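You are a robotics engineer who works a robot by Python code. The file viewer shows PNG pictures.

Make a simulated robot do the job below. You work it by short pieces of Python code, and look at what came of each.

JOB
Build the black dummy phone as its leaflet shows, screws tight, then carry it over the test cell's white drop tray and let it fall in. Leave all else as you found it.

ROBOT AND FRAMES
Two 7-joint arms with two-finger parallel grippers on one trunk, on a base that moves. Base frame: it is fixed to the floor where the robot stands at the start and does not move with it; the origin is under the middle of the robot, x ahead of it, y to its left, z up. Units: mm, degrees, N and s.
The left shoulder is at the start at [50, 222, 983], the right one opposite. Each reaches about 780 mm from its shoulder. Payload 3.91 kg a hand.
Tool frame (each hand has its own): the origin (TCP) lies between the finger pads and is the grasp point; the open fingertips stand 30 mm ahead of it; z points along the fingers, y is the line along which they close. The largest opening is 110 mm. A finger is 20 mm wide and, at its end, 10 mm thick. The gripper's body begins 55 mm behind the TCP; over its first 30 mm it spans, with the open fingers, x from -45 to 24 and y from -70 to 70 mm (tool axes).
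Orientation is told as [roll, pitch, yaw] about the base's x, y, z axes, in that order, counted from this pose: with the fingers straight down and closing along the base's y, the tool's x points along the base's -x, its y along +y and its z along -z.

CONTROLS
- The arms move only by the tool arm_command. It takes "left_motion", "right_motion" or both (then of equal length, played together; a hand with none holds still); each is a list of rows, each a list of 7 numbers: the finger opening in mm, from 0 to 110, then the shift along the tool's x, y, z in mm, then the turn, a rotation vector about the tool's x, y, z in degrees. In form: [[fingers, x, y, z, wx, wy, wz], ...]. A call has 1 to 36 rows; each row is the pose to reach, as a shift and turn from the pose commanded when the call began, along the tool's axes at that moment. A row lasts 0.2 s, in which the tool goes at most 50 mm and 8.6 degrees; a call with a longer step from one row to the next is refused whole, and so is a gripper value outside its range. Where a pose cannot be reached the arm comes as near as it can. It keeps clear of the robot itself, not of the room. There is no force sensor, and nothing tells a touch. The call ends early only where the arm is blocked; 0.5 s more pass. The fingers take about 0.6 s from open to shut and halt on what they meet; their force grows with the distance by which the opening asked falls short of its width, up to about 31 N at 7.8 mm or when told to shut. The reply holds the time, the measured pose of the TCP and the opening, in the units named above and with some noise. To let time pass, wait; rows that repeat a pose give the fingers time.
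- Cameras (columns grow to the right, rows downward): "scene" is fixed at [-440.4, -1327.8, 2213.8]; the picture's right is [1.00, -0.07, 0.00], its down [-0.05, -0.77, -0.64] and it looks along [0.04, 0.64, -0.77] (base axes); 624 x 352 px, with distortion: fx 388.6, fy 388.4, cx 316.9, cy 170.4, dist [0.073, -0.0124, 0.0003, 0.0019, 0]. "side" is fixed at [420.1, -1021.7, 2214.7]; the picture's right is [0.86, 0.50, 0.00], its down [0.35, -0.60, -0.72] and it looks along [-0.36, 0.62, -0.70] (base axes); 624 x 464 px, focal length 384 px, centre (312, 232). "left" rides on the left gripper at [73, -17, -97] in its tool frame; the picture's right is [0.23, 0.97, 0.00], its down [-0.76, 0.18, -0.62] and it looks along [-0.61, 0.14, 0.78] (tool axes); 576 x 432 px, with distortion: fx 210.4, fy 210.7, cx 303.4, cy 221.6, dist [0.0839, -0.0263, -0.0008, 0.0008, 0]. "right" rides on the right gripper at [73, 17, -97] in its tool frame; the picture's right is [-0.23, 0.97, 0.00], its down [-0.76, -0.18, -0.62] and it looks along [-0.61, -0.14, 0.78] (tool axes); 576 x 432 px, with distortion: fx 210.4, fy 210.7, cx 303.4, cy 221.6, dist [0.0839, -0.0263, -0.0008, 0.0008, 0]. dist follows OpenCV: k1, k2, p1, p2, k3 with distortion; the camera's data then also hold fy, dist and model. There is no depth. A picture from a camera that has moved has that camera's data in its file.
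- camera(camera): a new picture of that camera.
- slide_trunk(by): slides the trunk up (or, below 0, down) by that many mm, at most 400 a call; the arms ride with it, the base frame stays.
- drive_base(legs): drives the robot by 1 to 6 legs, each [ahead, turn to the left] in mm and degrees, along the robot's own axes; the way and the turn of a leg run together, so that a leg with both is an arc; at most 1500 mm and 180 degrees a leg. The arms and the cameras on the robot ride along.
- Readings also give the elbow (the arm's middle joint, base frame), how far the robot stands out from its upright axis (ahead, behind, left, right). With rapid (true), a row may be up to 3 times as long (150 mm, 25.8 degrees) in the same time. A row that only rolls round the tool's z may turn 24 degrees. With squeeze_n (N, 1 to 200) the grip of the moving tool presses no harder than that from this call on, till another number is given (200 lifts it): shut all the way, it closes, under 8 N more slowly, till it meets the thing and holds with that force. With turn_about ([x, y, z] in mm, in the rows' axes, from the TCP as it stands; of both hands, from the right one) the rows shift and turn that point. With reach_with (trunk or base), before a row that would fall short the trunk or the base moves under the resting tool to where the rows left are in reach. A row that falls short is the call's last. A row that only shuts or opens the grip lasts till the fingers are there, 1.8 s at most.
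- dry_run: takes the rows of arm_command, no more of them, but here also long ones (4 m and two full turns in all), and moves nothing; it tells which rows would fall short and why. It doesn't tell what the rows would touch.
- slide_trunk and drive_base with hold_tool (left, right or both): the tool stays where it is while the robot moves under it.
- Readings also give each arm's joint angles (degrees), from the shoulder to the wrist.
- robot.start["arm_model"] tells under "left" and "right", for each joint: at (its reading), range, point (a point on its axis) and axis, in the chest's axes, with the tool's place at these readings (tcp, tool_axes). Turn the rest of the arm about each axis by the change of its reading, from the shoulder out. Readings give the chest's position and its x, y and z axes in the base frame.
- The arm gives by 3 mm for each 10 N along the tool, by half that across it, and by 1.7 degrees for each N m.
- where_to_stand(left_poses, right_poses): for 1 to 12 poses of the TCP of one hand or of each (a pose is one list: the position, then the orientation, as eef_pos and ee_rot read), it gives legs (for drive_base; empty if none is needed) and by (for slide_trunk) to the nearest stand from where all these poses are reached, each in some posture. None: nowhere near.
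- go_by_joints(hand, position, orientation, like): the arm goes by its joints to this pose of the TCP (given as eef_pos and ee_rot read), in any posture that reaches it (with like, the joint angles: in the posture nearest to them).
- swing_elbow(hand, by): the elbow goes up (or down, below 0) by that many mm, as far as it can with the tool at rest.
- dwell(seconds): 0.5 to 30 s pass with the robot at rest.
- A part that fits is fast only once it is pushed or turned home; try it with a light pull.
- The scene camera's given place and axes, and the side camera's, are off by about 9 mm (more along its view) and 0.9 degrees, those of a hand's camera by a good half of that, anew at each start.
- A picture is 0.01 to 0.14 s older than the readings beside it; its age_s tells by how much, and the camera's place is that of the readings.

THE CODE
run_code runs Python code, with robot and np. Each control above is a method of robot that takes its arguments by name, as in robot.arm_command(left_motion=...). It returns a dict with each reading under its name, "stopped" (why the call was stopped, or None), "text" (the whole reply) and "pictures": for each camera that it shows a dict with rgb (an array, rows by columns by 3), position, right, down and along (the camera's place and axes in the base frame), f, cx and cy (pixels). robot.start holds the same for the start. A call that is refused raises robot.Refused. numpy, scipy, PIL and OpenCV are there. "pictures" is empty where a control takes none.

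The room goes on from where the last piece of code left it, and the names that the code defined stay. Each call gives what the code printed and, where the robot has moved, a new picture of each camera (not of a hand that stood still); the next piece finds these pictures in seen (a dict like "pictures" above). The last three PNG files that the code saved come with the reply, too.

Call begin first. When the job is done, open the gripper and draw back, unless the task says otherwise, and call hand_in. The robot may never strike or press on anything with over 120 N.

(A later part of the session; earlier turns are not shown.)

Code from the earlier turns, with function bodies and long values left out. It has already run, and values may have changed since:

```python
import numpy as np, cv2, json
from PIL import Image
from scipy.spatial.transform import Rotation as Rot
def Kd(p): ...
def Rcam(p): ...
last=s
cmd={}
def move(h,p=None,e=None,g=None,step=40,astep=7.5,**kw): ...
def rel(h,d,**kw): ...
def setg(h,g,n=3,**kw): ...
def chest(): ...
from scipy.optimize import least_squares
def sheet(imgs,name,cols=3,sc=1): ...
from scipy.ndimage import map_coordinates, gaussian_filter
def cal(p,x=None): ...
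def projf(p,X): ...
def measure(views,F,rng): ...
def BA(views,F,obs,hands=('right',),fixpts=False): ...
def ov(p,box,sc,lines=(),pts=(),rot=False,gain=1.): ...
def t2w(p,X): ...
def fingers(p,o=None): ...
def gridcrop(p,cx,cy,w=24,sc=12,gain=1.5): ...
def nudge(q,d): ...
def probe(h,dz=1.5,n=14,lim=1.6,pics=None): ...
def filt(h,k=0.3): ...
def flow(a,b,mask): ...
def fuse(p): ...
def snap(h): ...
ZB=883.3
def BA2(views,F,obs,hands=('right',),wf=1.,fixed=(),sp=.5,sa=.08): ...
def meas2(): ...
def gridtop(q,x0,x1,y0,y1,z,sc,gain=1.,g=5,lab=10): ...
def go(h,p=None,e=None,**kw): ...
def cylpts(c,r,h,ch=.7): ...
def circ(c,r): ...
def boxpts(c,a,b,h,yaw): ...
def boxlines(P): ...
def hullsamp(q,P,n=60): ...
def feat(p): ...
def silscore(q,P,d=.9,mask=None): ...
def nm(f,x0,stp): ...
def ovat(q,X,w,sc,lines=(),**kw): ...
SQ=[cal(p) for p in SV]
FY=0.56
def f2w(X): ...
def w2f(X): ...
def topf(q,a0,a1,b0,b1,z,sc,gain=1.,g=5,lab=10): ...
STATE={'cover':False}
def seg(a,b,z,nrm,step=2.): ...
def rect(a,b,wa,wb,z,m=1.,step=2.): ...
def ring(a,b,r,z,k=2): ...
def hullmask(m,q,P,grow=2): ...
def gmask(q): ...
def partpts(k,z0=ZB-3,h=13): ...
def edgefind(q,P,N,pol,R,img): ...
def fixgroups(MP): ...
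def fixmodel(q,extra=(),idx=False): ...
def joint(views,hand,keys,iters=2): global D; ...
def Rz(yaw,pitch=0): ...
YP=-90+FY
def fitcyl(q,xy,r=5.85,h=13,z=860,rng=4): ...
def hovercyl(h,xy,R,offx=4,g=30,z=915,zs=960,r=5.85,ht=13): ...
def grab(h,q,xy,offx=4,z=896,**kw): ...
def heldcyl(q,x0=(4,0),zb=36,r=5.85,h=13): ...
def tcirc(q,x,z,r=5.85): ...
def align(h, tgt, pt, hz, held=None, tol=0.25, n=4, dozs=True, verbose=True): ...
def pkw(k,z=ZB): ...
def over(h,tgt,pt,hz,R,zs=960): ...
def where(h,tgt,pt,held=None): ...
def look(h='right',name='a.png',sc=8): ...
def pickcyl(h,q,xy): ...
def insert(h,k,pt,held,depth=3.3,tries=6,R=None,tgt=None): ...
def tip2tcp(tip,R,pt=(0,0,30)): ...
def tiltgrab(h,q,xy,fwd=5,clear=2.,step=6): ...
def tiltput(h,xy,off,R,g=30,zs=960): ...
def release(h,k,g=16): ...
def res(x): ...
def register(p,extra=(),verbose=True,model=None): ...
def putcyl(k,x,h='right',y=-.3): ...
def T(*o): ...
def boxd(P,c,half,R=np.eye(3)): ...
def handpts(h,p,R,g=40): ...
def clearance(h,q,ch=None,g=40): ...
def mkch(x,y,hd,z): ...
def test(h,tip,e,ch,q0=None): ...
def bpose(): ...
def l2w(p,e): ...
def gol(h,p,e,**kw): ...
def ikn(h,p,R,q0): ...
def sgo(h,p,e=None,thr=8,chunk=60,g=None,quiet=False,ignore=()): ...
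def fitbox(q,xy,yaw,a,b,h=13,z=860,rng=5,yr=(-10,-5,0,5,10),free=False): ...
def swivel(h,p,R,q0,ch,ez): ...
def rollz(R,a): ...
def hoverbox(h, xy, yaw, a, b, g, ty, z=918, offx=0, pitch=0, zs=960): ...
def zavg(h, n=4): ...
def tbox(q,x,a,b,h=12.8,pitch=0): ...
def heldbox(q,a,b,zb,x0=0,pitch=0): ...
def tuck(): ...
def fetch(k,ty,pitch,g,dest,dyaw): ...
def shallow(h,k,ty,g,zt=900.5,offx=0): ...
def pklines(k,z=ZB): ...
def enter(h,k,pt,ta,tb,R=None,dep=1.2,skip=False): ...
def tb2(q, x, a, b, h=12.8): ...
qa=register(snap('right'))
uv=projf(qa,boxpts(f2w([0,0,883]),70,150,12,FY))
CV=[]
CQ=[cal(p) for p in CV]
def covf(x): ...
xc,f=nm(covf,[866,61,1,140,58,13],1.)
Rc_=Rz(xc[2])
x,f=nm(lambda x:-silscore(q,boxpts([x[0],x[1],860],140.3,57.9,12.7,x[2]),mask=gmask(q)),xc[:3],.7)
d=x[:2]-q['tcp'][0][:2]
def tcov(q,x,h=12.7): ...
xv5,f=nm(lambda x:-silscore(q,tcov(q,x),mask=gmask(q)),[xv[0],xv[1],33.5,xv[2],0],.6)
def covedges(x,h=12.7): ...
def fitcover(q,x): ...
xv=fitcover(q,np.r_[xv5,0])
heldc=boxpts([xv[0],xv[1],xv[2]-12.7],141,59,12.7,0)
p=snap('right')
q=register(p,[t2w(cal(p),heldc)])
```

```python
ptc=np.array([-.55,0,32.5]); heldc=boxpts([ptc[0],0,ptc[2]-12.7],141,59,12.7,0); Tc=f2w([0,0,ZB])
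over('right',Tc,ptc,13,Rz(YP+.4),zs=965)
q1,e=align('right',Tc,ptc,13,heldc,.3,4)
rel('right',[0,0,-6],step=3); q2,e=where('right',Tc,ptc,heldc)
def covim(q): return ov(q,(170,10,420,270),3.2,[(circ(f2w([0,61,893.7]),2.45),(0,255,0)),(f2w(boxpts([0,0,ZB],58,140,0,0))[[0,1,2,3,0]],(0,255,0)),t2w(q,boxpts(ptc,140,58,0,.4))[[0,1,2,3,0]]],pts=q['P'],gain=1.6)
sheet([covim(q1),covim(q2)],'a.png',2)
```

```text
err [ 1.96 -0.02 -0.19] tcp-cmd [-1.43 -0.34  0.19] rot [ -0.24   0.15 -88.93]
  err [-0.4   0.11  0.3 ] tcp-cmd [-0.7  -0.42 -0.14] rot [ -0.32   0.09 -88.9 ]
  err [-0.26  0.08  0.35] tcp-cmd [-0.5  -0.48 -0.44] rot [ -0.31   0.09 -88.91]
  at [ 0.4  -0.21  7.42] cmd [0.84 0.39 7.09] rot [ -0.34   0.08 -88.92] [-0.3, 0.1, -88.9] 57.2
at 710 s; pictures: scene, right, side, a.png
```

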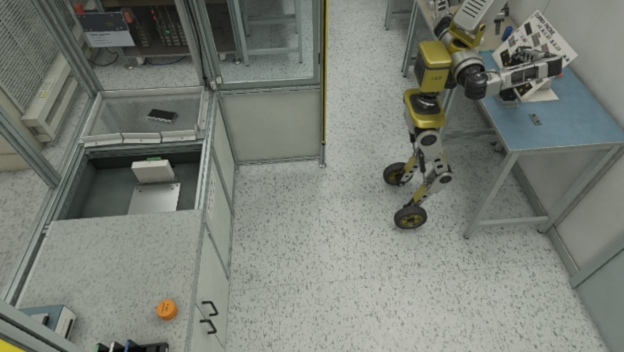

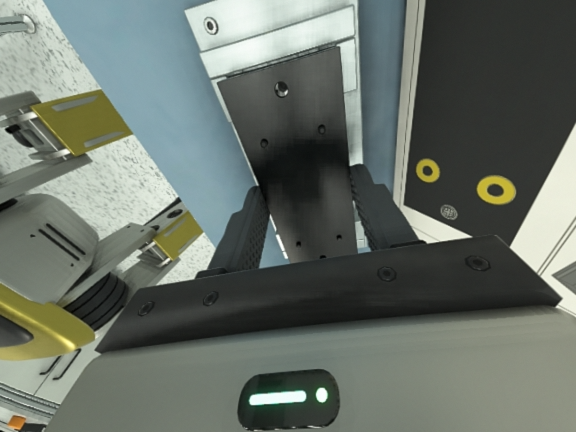

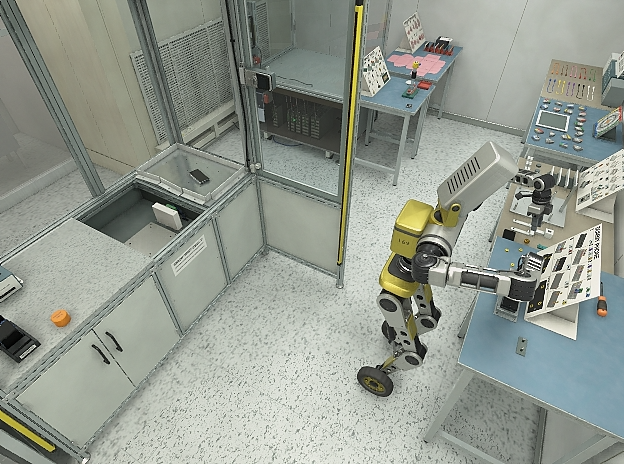

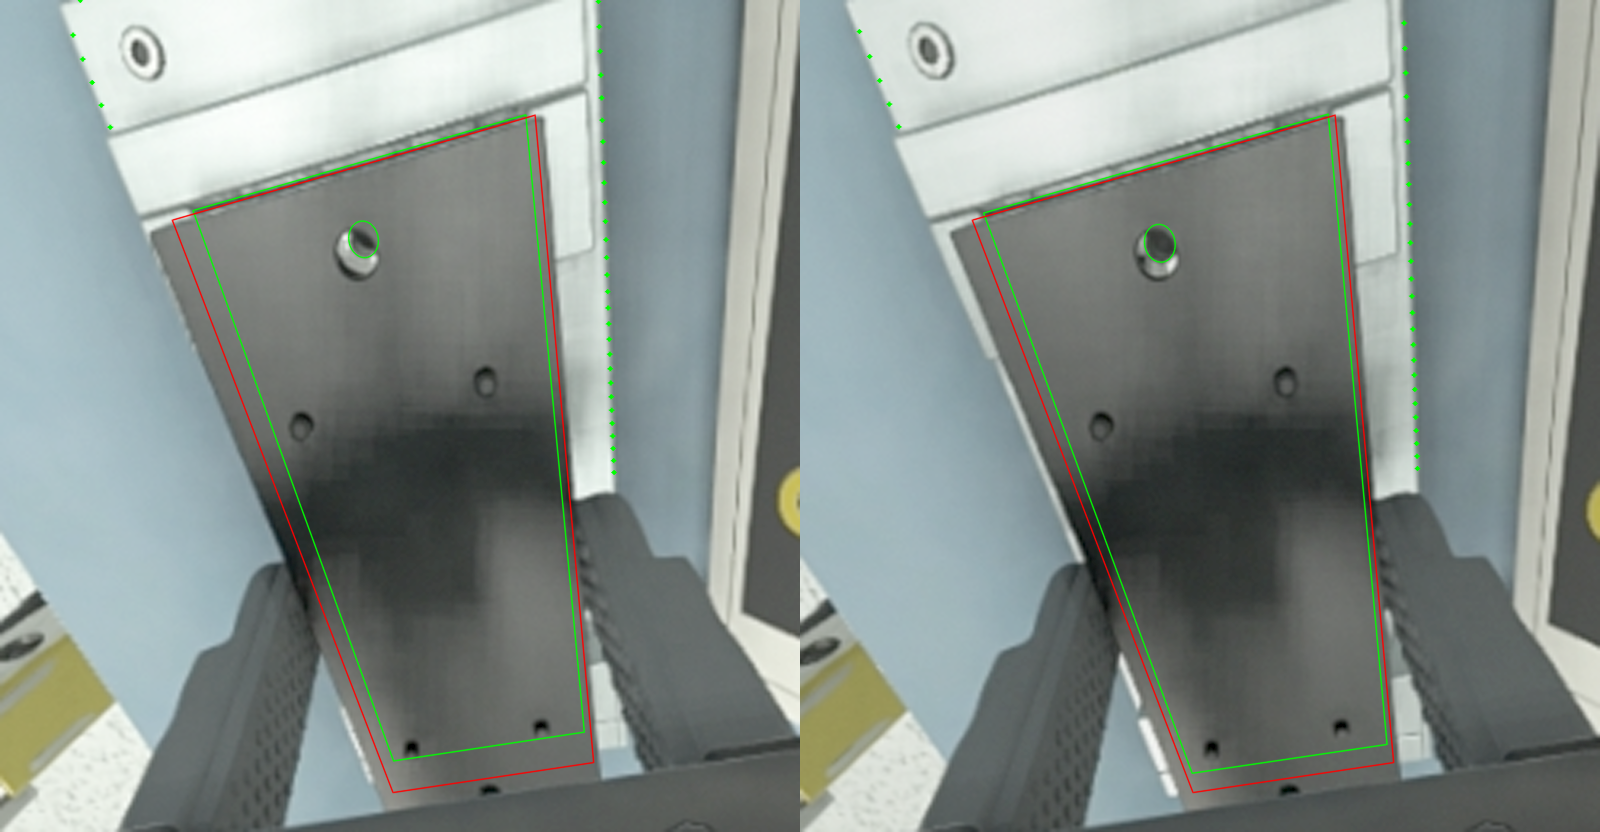

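```python
move('right',cmd['right'][0]+[-.3,.15,-5.5],Rot.from_euler('z',-.1,degrees=True).as_matrix()@cmd['right'][1],step=2)
q1,e=align('right',Tc,ptc,1.5,heldc,.25,4)
rel('right',[e[0]*.5,e[1]*.5,-1.5+e[2]],step=1); q2,e=where('right',Tc,ptc,heldc)
rel('right',[0,0,-1.5],step=1); q2,e=where('right',Tc,ptc,heldc)
rel('right',[0,0,-2],step=1); q2,e=where('right',Tc,ptc,heldc)
sheet([ovat(q,f2w([0,61,895]),22,14,[(circ(f2w([0,61,893.7]),2.45),(0,255,0)),circ(f2w([0,61,896]),3.1)],gain=1.4) for q in(q1,q2)],'a.png',2)
```

```text
err [1.02 0.08 0.06] tcp-cmd [-1.5  -0.62 -0.15] rot [ -0.28   0.07 -88.91]
  err [-0.04  0.27 -0.1 ] tcp-cmd [-1.3  -0.91 -0.04] rot [ -0.3    0.14 -88.9 ]
  err [ 0.06  0.29 -0.02] tcp-cmd [-1.36 -1.16 -0.04] rot [ -0.3    0.14 -88.9 ]
  err [ 0.09  0.29 -0.03] tcp-cmd [-1.44 -1.41 -0.01] rot [ -0.3    0.14 -88.9 ]
  at [-0.   -0.22  0.4 ] cmd [1.46 1.22 0.01] rot [ -0.37   0.09 -88.9 ] [-0.3, 0.1, -88.9] 57.2
  at [0.02 0.27 0.36] cmd [ 1.46  1.22 -1.49] rot [ -0.12   0.05 -88.96] [-0.1, 0.1, -89.0] 57.2
  at [0.03 0.33 0.34] cmd [ 1.46  1.22 -3.49] rot [ -0.12   0.07 -88.95] [-0.1, 0.1, -89.0] 57.2
at 714 s; pictures: scene, right, side, a.png
```

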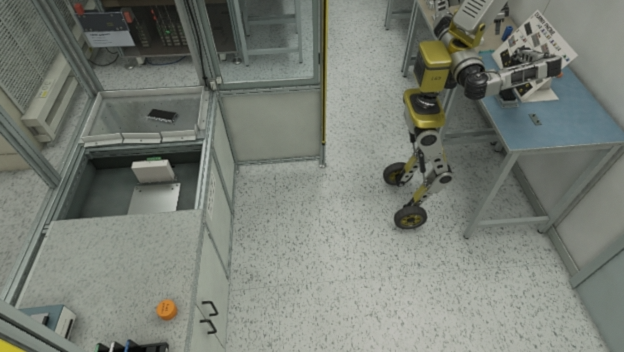

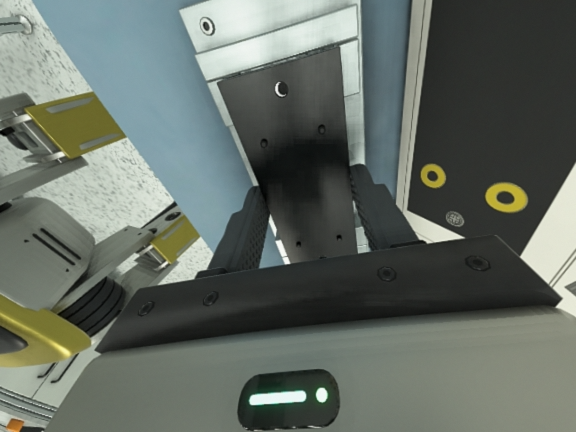

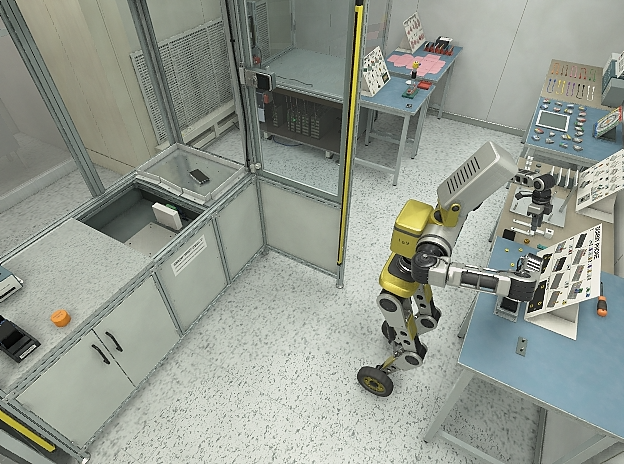

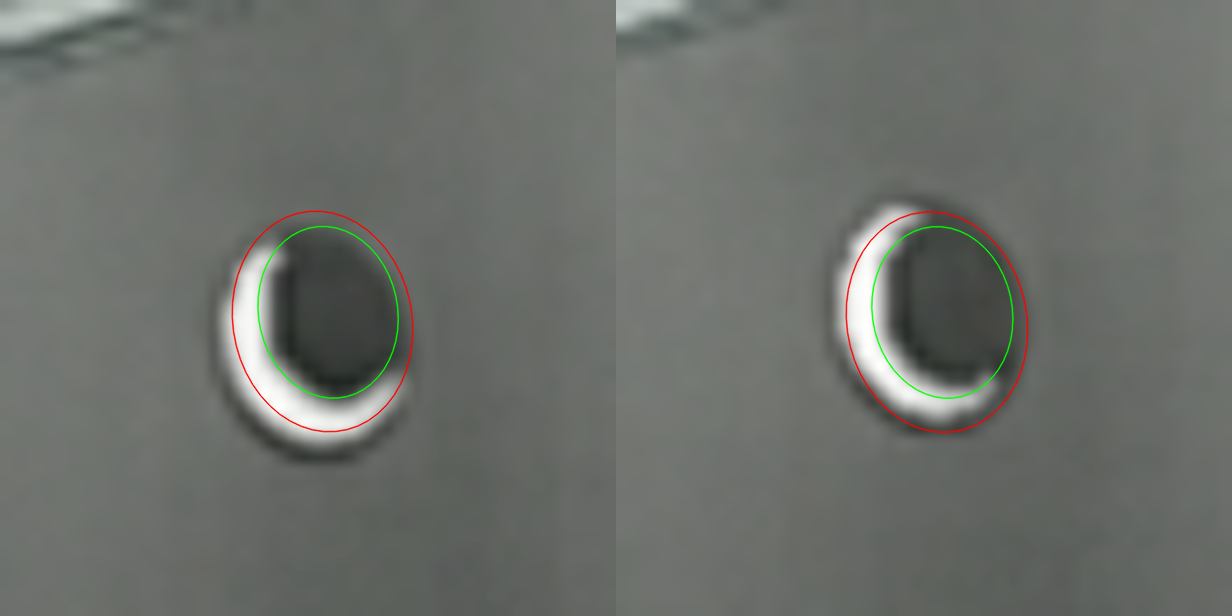

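```python
rel('right',[-.5,-.3,-4],step=1.5,tol=20); q2,e=where('right',Tc,ptc,heldc)
rel('right',[-.3,-.2,6],step=2); q2,e=where('right',Tc,ptc,heldc)
setg('right',70,2); rel('right',[0,0,30],step=8); STATE['cover']=True
HV=[]
for b in(61,-61):
    go('right',f2w([-17,b-73,945]),Rz(YP),g=100); HV.append(register(snap('right')))
go('right',[640,236,960],Rz(0,-15)); go('right',[600,236,925],Rz(0,-25)); qa=register(snap('right'))
sheet([topf(q,-12,12,b-12,b+12,896,25,1.5,g=0) for q,b in zip(HV,(61,-61))],'a.png',2)
uv=projf(qa,boxpts(f2w([0,0,870]),70,160,30,FY)); b=(*uv.min(0),*uv.max(0))
sheet([ov(qa,b,6,gain=2,rot=True),ov(qa,b,6,[(L,(0,255,0)) for L in boxlines(f2w(boxpts([0,0,ZB],58,140,12.7,0)))],gain=2,rot=True)],'b.png',1)
```

```text
at [0.05 0.36 0.26] cmd [ 0.96  0.92 -7.49] rot [ -0.11   0.07 -88.95] [-0.1, 0.1, -89.0] 57.2
  at [0.04 0.41 0.33] cmd [ 0.66  0.72 -1.49] rot [ -0.1    0.07 -88.94] [-0.1, 0.1, -89.0] 57.2
reg [-0.31 -0.    0.43  0.    0.01  0.   -0.33  0.07] n 63 mad 0.08 tcp [645.73 221.77 944.47]
Traceback (most recent call last):
  File "code86", line 7, in <module>
    go('right',f2w([-17,b-73,945]),Rz(YP),g=100); HV.append(register(snap('right')))
                                                            ~~~~~~~~^^^^^^^^^^^^^^^
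  File "code45", line 7, in register
    e,n,c=edgefind(q,sh(d),N,pol,R,img)
          ~~~~~~~~^^^^^^^^^^^^^^^^^^^^^
  File "code25", line 52, in edgefind
    G=(samp(img,(U-.6*n[:,None]).reshape(-1,2))-samp(img,(U+.6*n[:,None]).reshape(-1,2))).reshape(len(P),-1)
ValueError: cannot reshape array of size 0 into shape (0,newaxis)
at 719 s; pictures: scene, right, side
```

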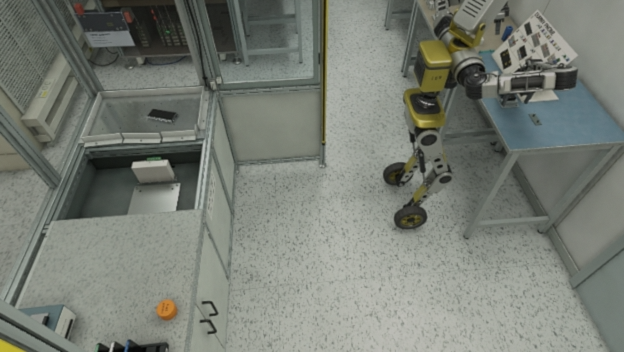

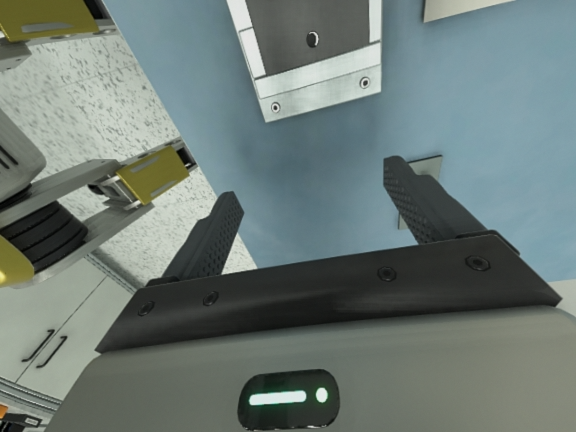

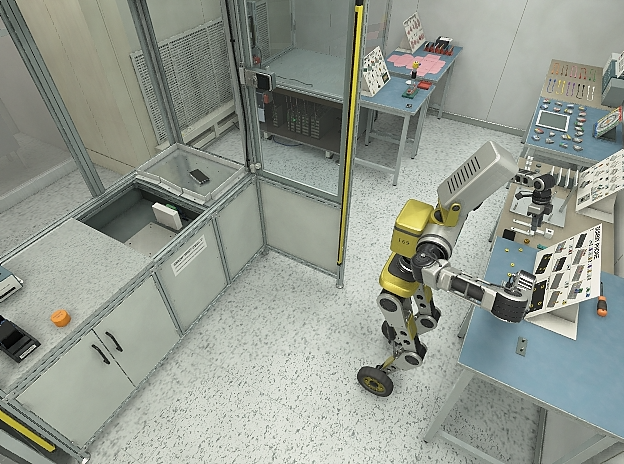

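```python
def projf(p,X):
    Xc=(np.reshape(X,(-1,3))-p['position'])@Rcam(p); K,d=Kd(p); zz=np.maximum(Xc[:,2],5); x=Xc[:,0]/zz; y=Xc[:,1]/zz; r2=np.minimum(x*x+y*y,3.4); f=1+d[0]*r2+d[1]*r2*r2
    return np.stack([K[0,0]*(x*f+2*d[2]*x*y+d[3]*(r2+2*x*x))+K[0,2],K[1,1]*(y*f+d[2]*(r2+2*y*y)+2*d[3]*x*y)+K[1,2]],-1)
HV.append(register(snap('right')))
go('right',[640,236,960],Rz(0,-15)); go('right',[600,236,925],Rz(0,-25)); qa=register(snap('right'))
sheet([topf(q,-12,12,b-12,b+12,896,25,1.5,g=5,lab=5) for q,b in zip(HV,(61,-61))],'a.png',2)
uv=projf(qa,boxpts(f2w([0,0,870]),70,160,30,FY)); b=(*uv.min(0),*uv.max(0))
sheet([ov(qa,b,6,gain=2,rot=True),ov(qa,b,6,[(L,(0,255,0)) for L in boxlines(f2w(boxpts([0,0,ZB],58,140,12.7,0)))],gain=2,rot=True)],'b.png',1)
```

```text
reg [-0.38 -0.21  0.33 -0.    0.01  0.   -0.32  0.08] n 43 mad 0.07 tcp [646.08  99.87 945.7 ]
reg [ 0.32 -0.3  -0.39  0.   -0.   -0.02 -0.37  0.09] n 87 mad 0.1 tcp [600.1  233.91 925.87]
at 723 s; pictures: scene, right, side, a.png, b.png
```

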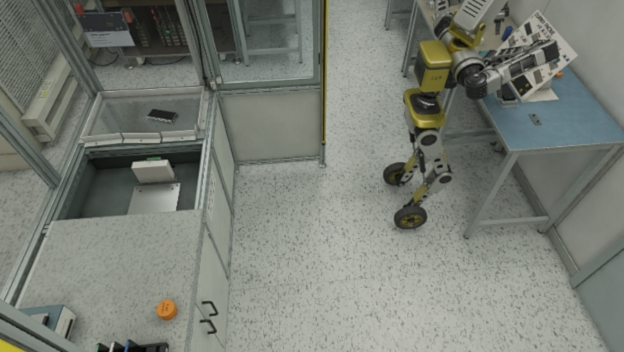

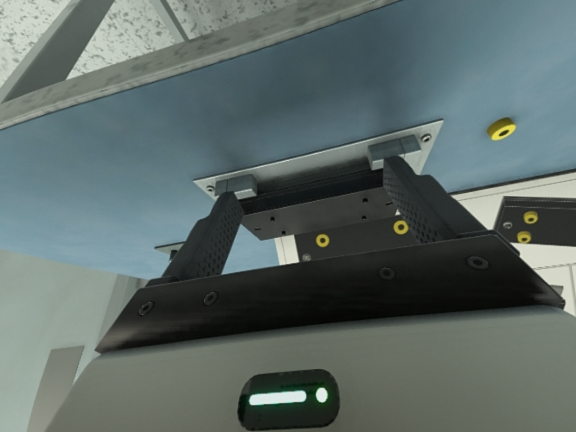

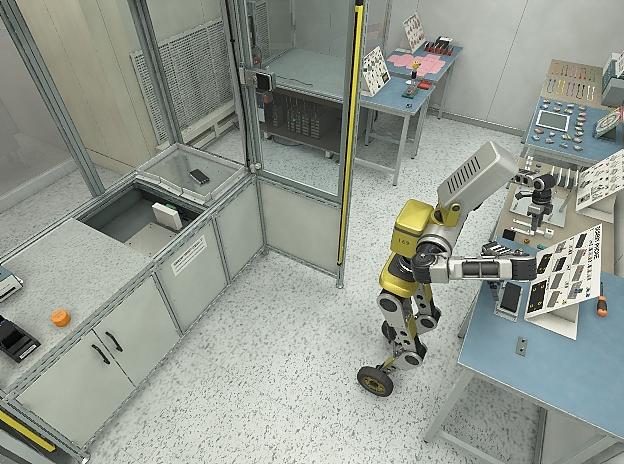

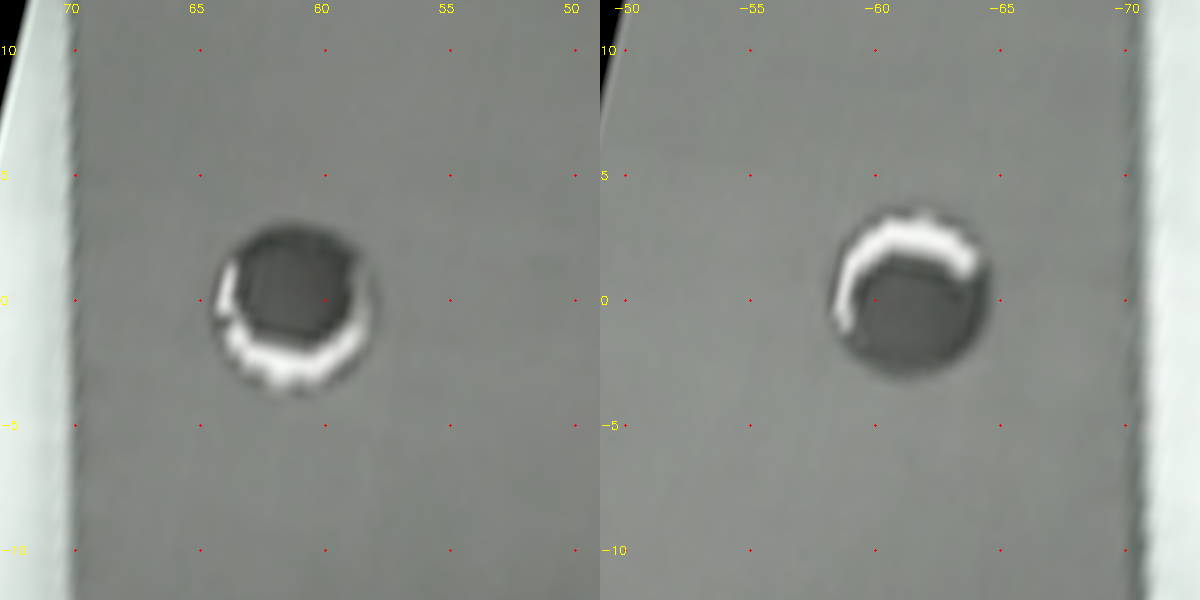

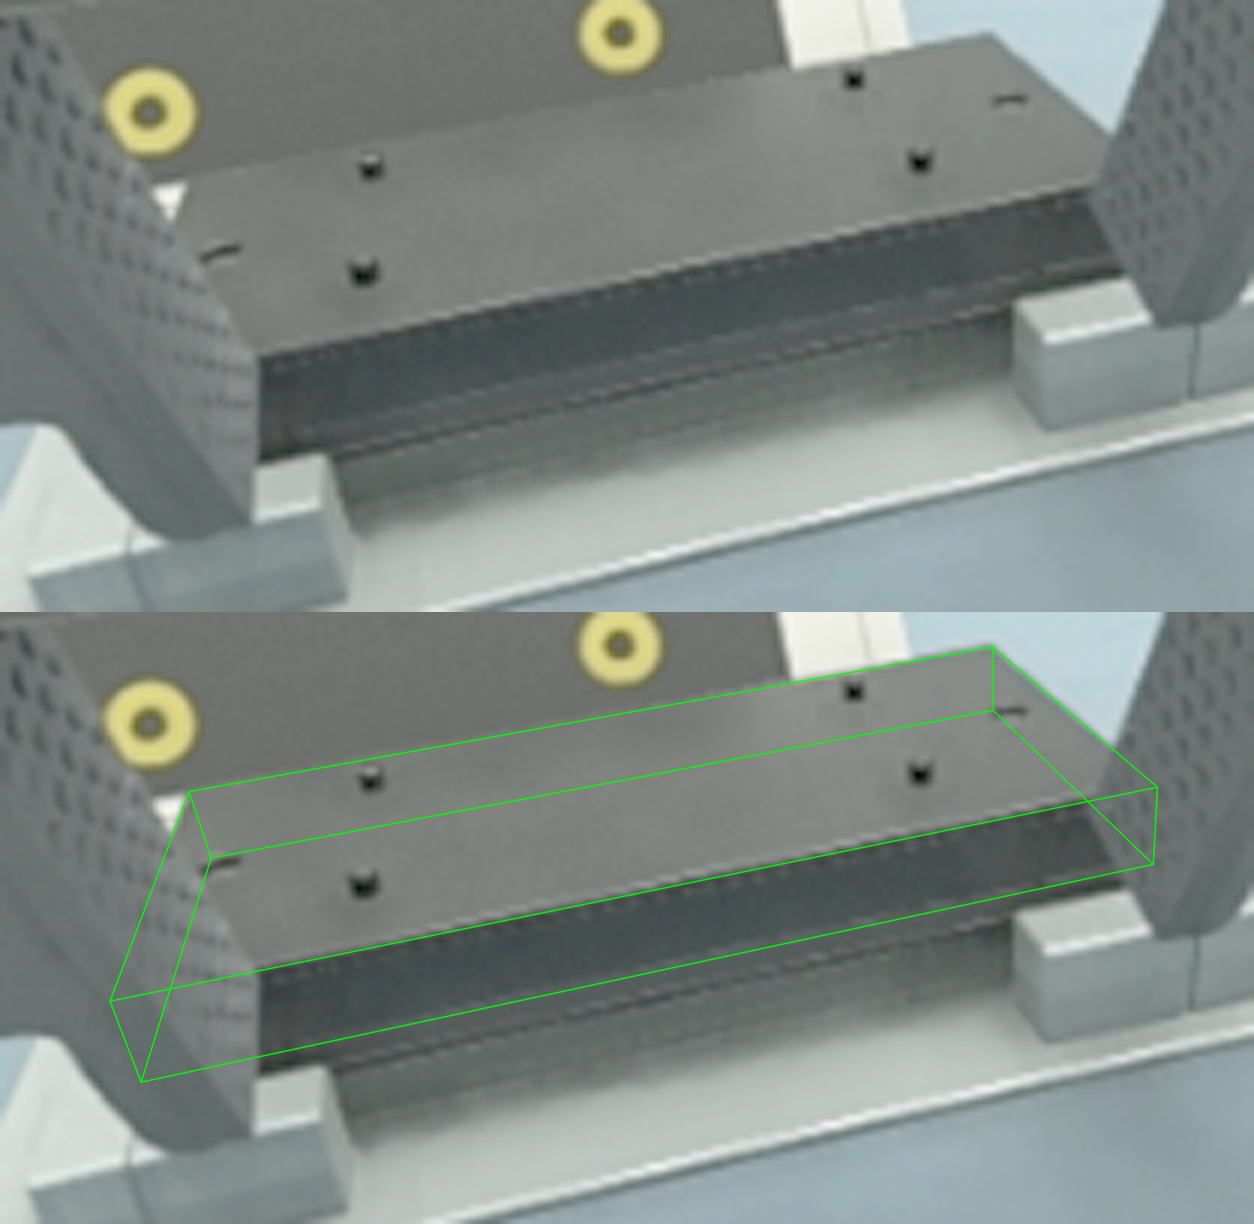

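```python
go('right',[630,236,960],Rz(0,-10),g=72); Rq=Rz(YP-.3); over('right',Tc,[0,0,30],20,Rq)
align('right',Tc,np.array([0,0,30.]),20,None,.4,2); rel('right',[0,0,-23],step=5); q,e=where('right',Tc,np.array([0,0,30.]))
setg('right',0,3); print(last['right_opening']); q,e=where('right',Tc,np.array([0,0,30.]))
setg('right',70,2); rel('right',[0,0,35],step=8)
def holes():
    HV=[]
    for b in(61,-61):
        go('right',f2w([-17,b-73,945]),Rz(YP),g=100); HV.append(register(snap('right')))
    sheet([topf(q,-12,12,b-12,b+12,896,25,1.5,g=5,lab=5) for q,b in zip(HV,(61,-61))],'a.png',2); return HV
HV=holes()
```

```text
err [ 0.05 -0.66  0.31] tcp-cmd [-0.32  0.66  0.05] rot [  0.11  -0.23 -89.94]
  err [0.33 0.08 0.9 ] tcp-cmd [-0.6   0.47 -0.8 ] rot [  0.02  -0.21 -89.88]
  at [ 0.9  -0.8  -3.12] cmd [ 0.29 -0.51 -3.1 ] rot [ -0.02  -0.22 -89.89] [-0.1, -0.2, -89.9] 72.1
57.7
  at [ 0.26 -0.58 -3.06] cmd [ 0.29 -0.51 -3.1 ] rot [ -0.03  -0.26 -89.54] [0.0, -0.3, -89.5] 57.7
reg [ 0.33 -0.09  0.21 -0.   -0.01  0.   -0.37  0.07] n 60 mad 0.07 tcp [645.75 223.38 945.07]
reg [-0.67 -0.84  0.21 -0.02  0.02  0.   -0.3   0.12] n 41 mad 0.08 tcp [647.97 102.38 942.74]
at 735 s; pictures: scene, right, side, a.png
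```

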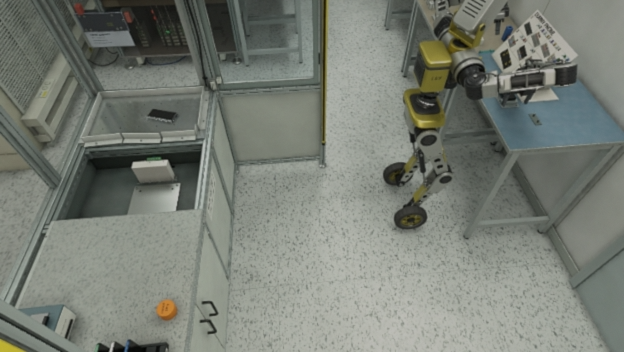

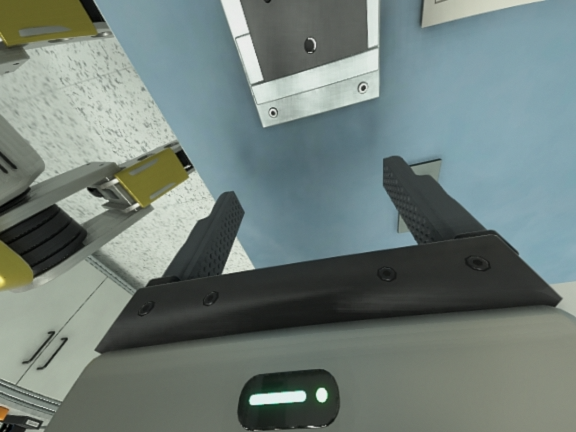

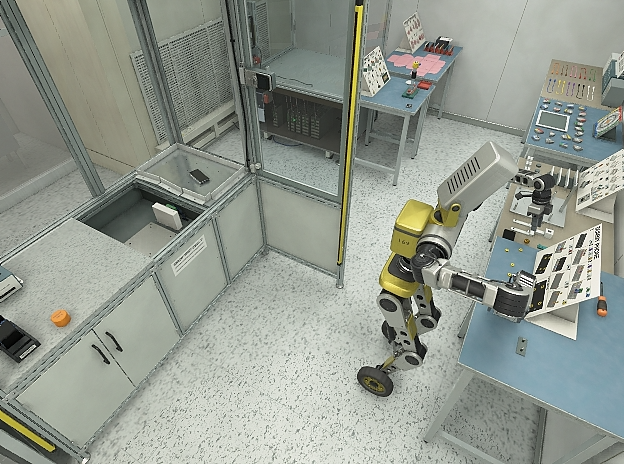

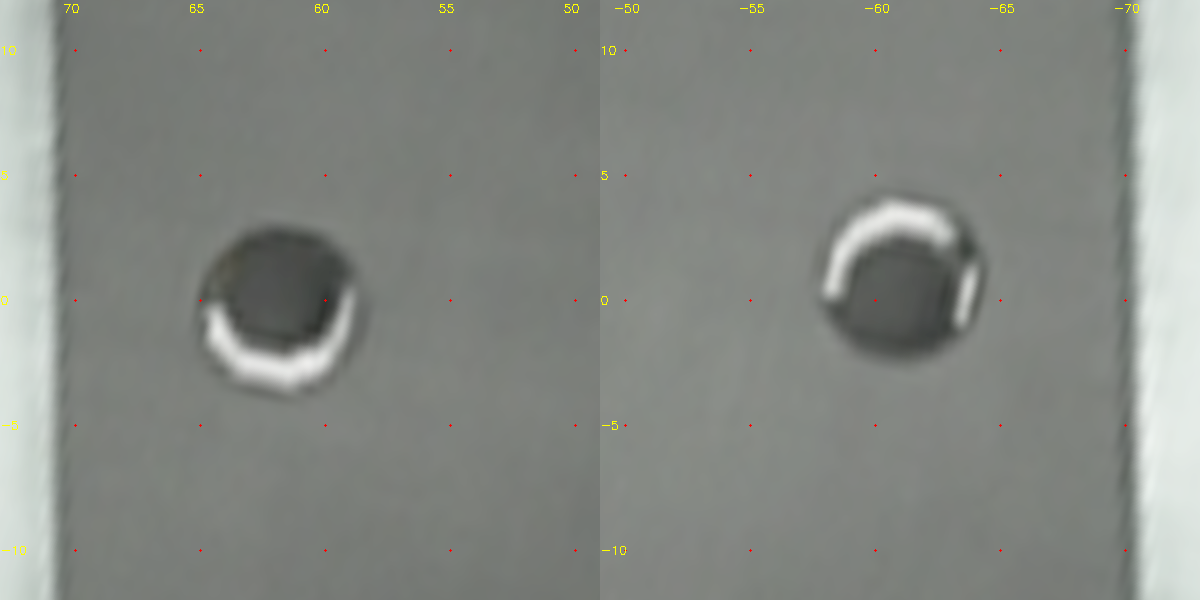

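```python
Rq=Rz(YP+.3); over('right',Tc,[0,0,30],20,Rq,zs=945); setg('right',70,1)
align('right',Tc,np.array([0,0,30.]),20,None,.4,2,verbose=False); rel('right',[0,0,-16.5],step=5)
setg('right',0,3); print(last['right_opening']); qA,e=where('right',Tc,np.array([0,0,30.]))
rel('right',[0,0,4],step=1.5); qB,e=where('right',Tc,np.array([0,0,30.]))
go('left',[620,440,960],Rz(-70,-25),g=100); ql=cal(snap('left'))
sheet([ovat(q,t2w(q,[61,0,21]),22,14,gain=1.4) for q in(qA,qB)],'a.png',2)
Image.fromarray(ovat(ql,f2w([0,50,885]),60,8,gain=2,rot=True)).save('b.png')
```

```text
57.7
  at [ 0.19 -0.22  4.  ] cmd [0.66 0.38 3.5 ] rot [ -0.07   0.01 -88.95] [-0.1, 0.1, -88.9] 57.7
  at [ 0.19 -0.99  7.01] cmd [0.66 0.38 7.5 ] rot [ -0.17  -0.04 -88.9 ] [-0.2, 0.0, -88.9] 57.7
at 743 s; pictures: scene, right, left, side, a.png, b.png
```

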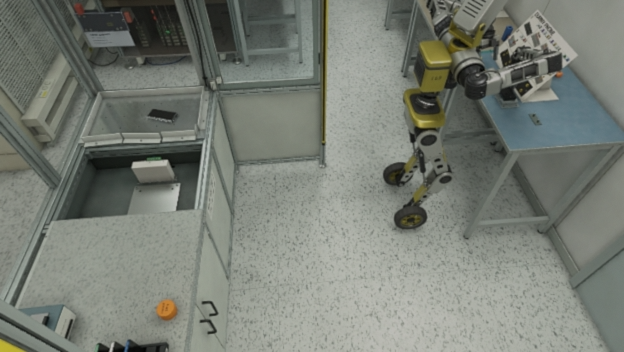

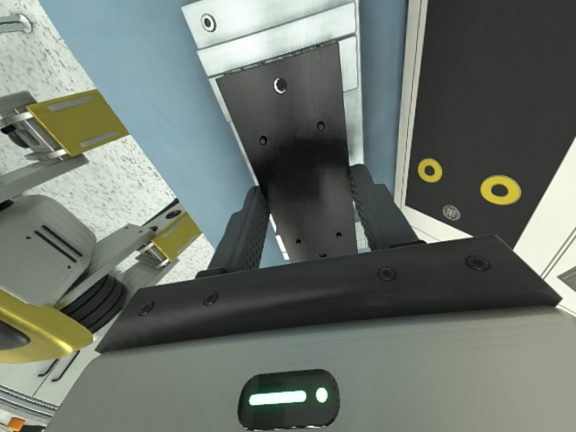

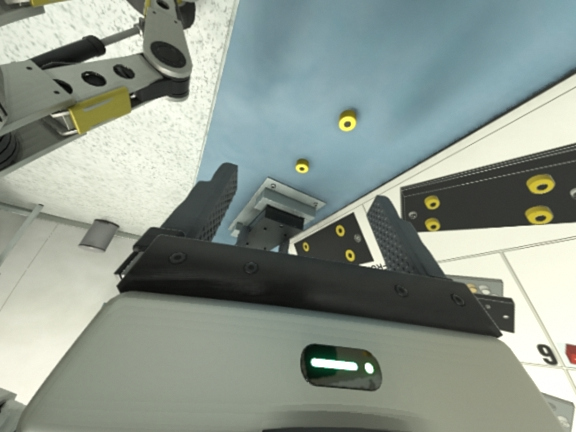

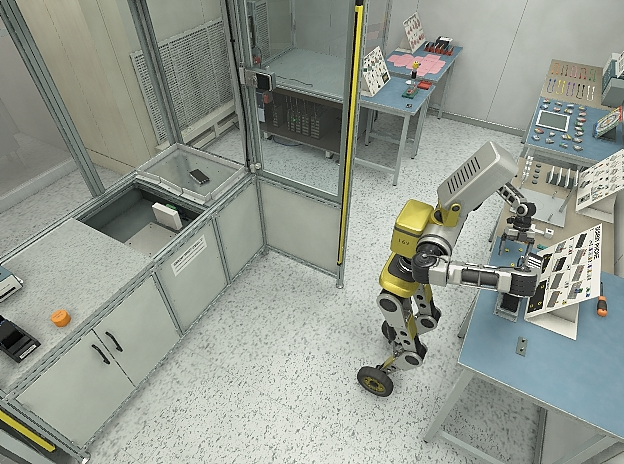

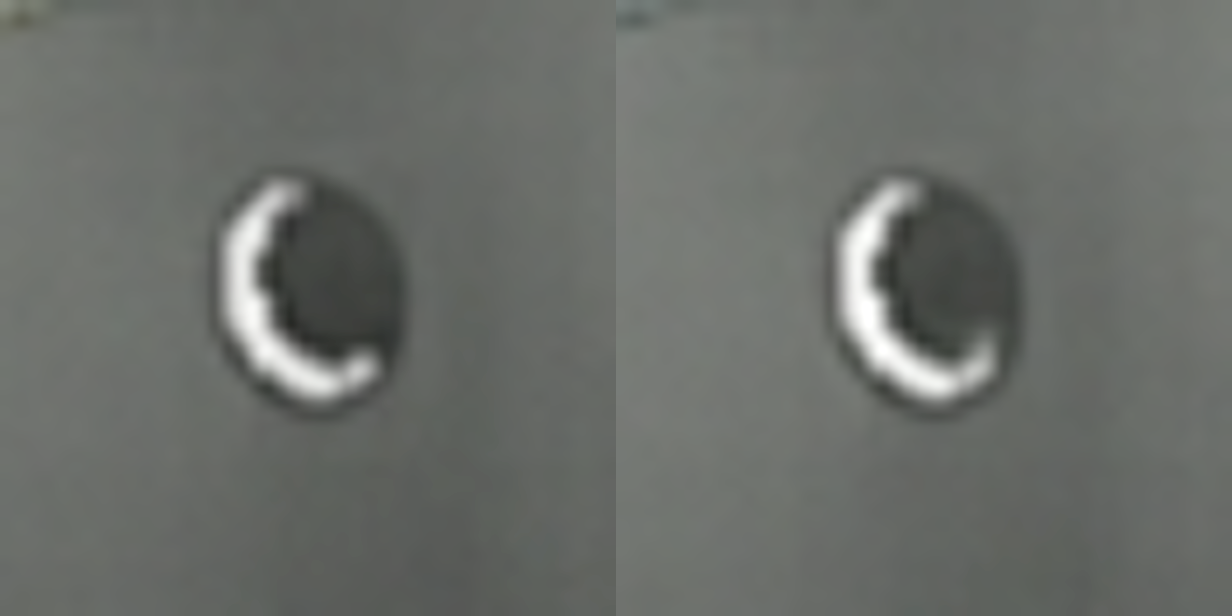

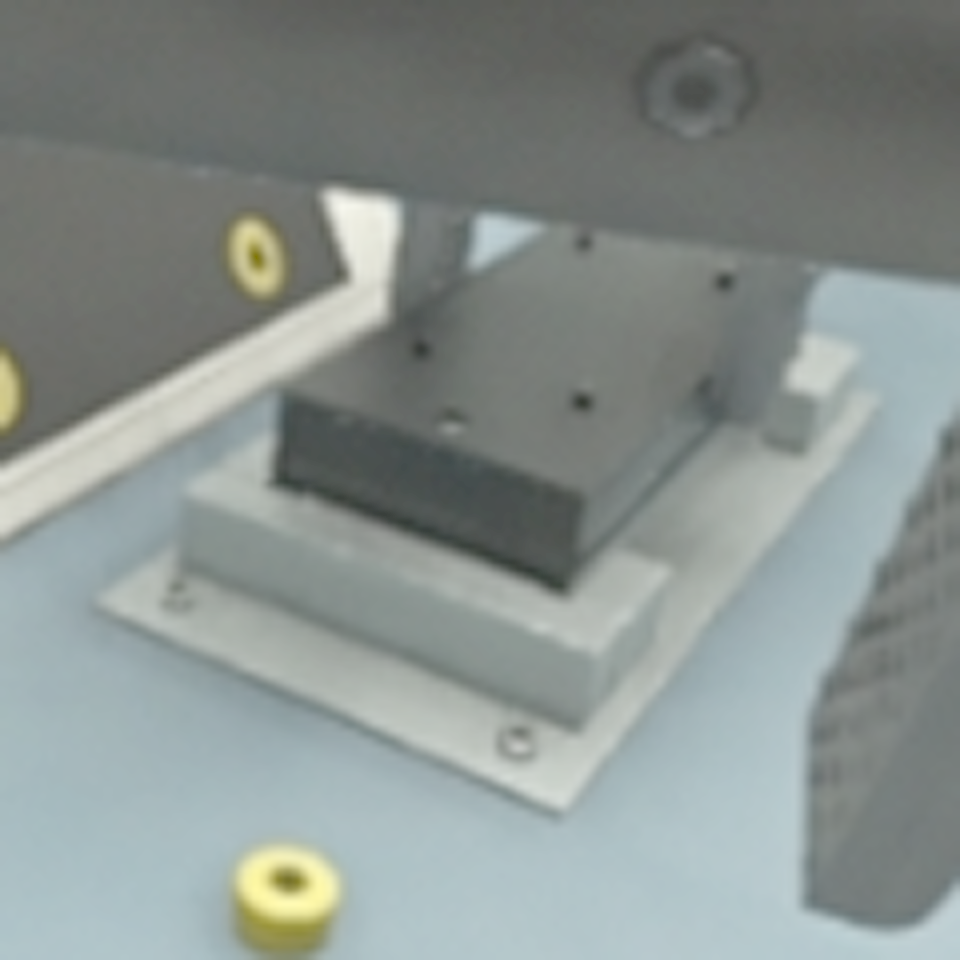

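```python
p0=np.array([0,0,30.])
q,e=align('right',Tc+[.19,-.22,0],p0,6.8,None,.25,3)
rel('right',[0,0,-2],step=1); q,e=where('right',Tc,p0)
rel('right',[0,0,-2],step=1); q,e=where('right',Tc,p0)
rel('right',[0,0,-1.5],step=1); q,e=where('right',Tc,p0)
ql=cal(snap('left')); Image.fromarray(ovat(ql,f2w([0,50,885]),60,8,gain=2,rot=True)).save('b.png')
```

```text
err [ 0.04  0.85 -0.78] tcp-cmd [-0.49 -1.4   0.08] rot [ -0.1   -0.04 -88.9 ]
  err [-0.17 -0.4   0.02] tcp-cmd [-0.3  -0.87 -0.06] rot [ -0.12  -0.05 -88.94]
  err [ 1.03 -0.43 -0.04] tcp-cmd [-1.38 -0.5  -0.02] rot [ -0.07  -0.05 -88.94]
  at [-0.29 -0.35  4.06] cmd [0.55 0.76 4.86] rot [ -0.06  -0.02 -89.01] [-0.1, 0.0, -89.0] 57.7
  at [-0.23 -0.31  3.84] cmd [0.55 0.76 2.86] rot [ -0.06   0.04 -88.96] [-0.1, 0.1, -88.9] 57.7
  at [-0.21 -0.29  3.81] cmd [0.55 0.76 1.36] rot [ -0.05   0.04 -88.96] [-0.1, 0.1, -88.9] 57.7
at 746 s; pictures: scene, right, side, b.png
```

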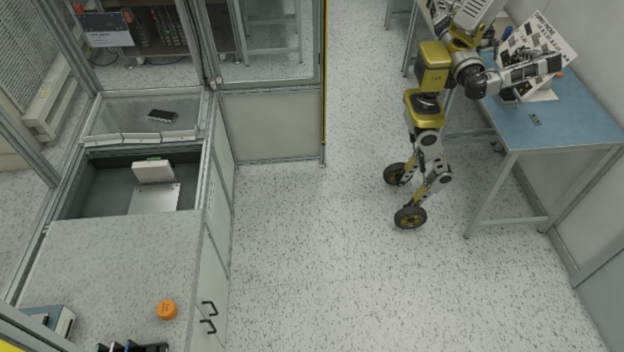

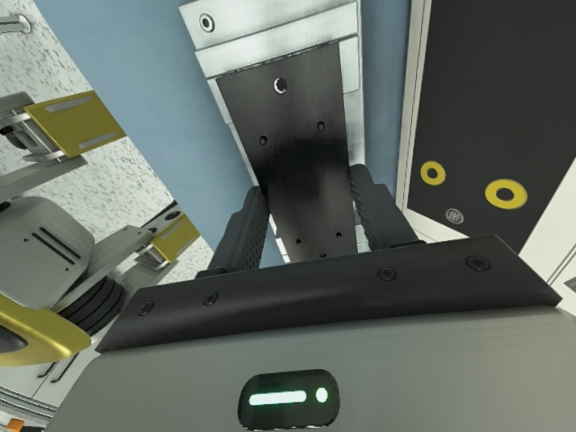

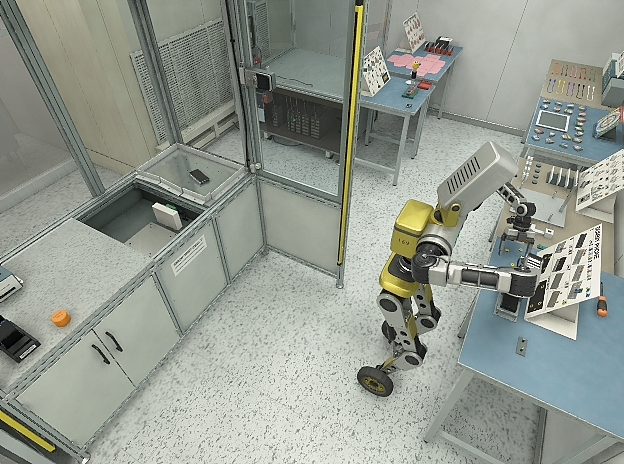

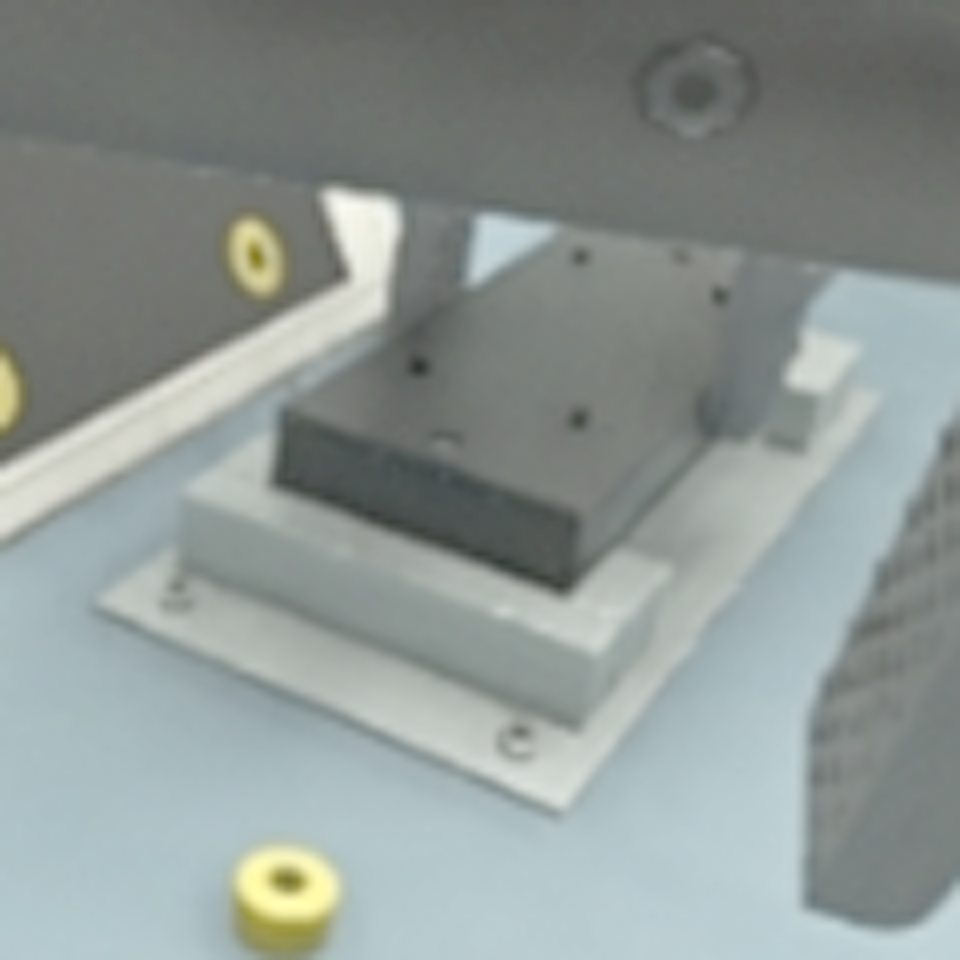

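```python
rel('right',[-.3,-.4,1.8]); Rk=cmd['right'][1]; ims=[]
for a in(0,-1.2,-2.2,-3,-.8):
    move('right',None,Rot.from_euler('z',a,degrees=True).as_matrix()@Rk); q,e=where('right',Tc,p0); ims.append(ovat(q,t2w(q,[62,0,21]),16,11,gain=1.4))
sheet(ims,'a.png',5)
```

```text
at [-0.2  -0.27  3.81] cmd [0.25 0.36 3.16] rot [ -0.05   0.04 -88.96] [-0.1, 0.1, -88.9] 57.7
  at [-0.23 -0.39  3.72] cmd [0.25 0.36 3.16] rot [ -0.05   0.04 -89.45] [-0.1, 0.1, -89.4] 57.7
  at [-0.25 -0.42  3.75] cmd [0.25 0.36 3.16] rot [ -0.03   0.03 -89.51] [-0.1, 0.1, -89.5] 57.7
  at [-0.31 -0.26  3.69] cmd [0.25 0.36 3.16] rot [  0.1    0.   -89.71] [0.1, 0.0, -89.7] 57.7
  at [-0.29 -0.24  3.71] cmd [0.25 0.36 3.16] rot [  0.08   0.   -89.69] [0.1, 0.0, -89.7] 57.7
at 748 s; pictures: scene, side, a.png
```

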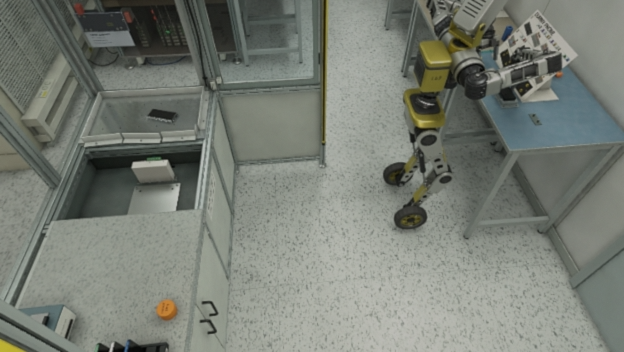

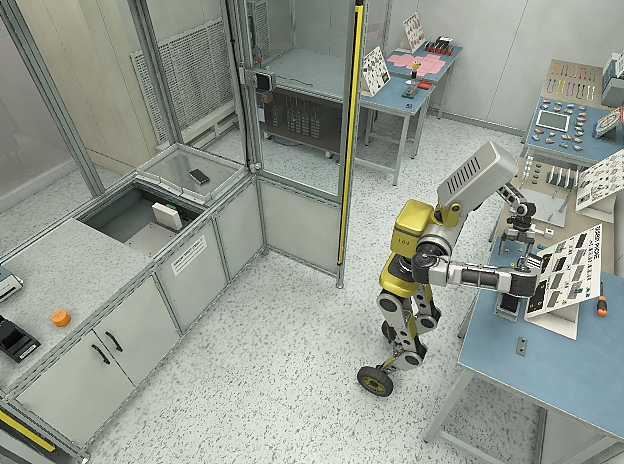

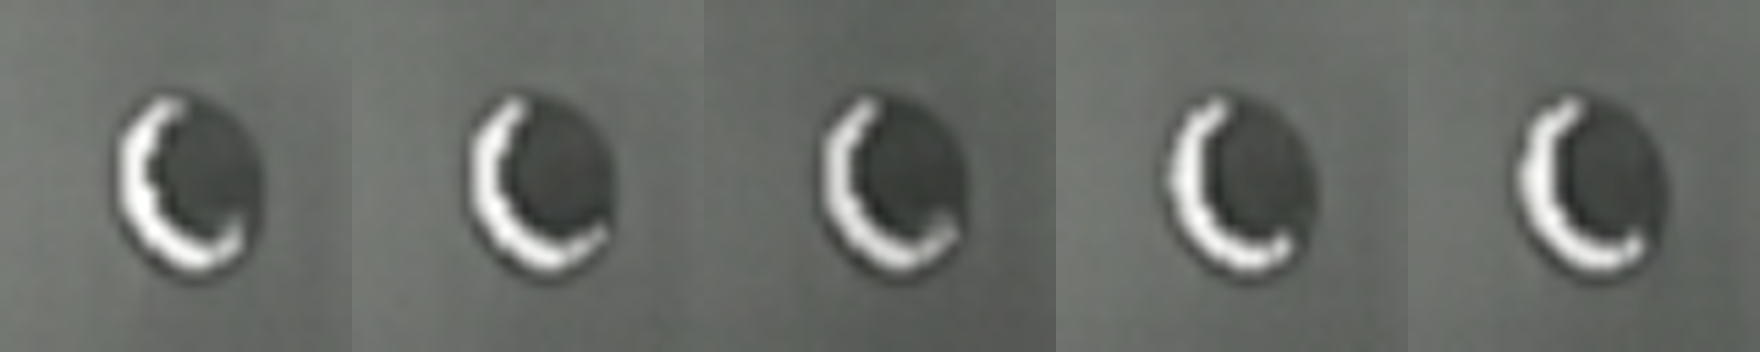

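```python
move('right',None,Rot.from_euler('z',-.7,degrees=True).as_matrix()@Rk); setg('right',70,2); rel('right',[0,0,35],step=8)
go('left',[620,480,1030],Rz(-40,-15))
HV=holes()
SC=[]
for P,E in(([744,20,930],Rz(YP)),([770,37,925],Rz(0,0)),([700,37,915],Rz(0,-25))):
    go('right',P,E); SC.append(cal(snap('right')))
sheet([ovat(q,[744,y,876],22,12,gain=1.3,rot=True) for y in(59,15) for q in SC],'b.png',3)
Image.fromarray(gridtop(SC[1],720,770,-5,80,880,14,1.3,5,5)).save('c.png')
```

```text
reg [-0.5  -0.25  0.3  -0.01  0.01 -0.   -0.32  0.08] n 67 mad 0.07 tcp [646.09 221.01 945.19]
reg [-0.69 -0.69  0.42 -0.02  0.02  0.   -0.3   0.11] n 42 mad 0.09 tcp [643.97 101.49 945.72]
at 759 s; pictures: scene, right, left, side, a.png, b.png, c.png
```

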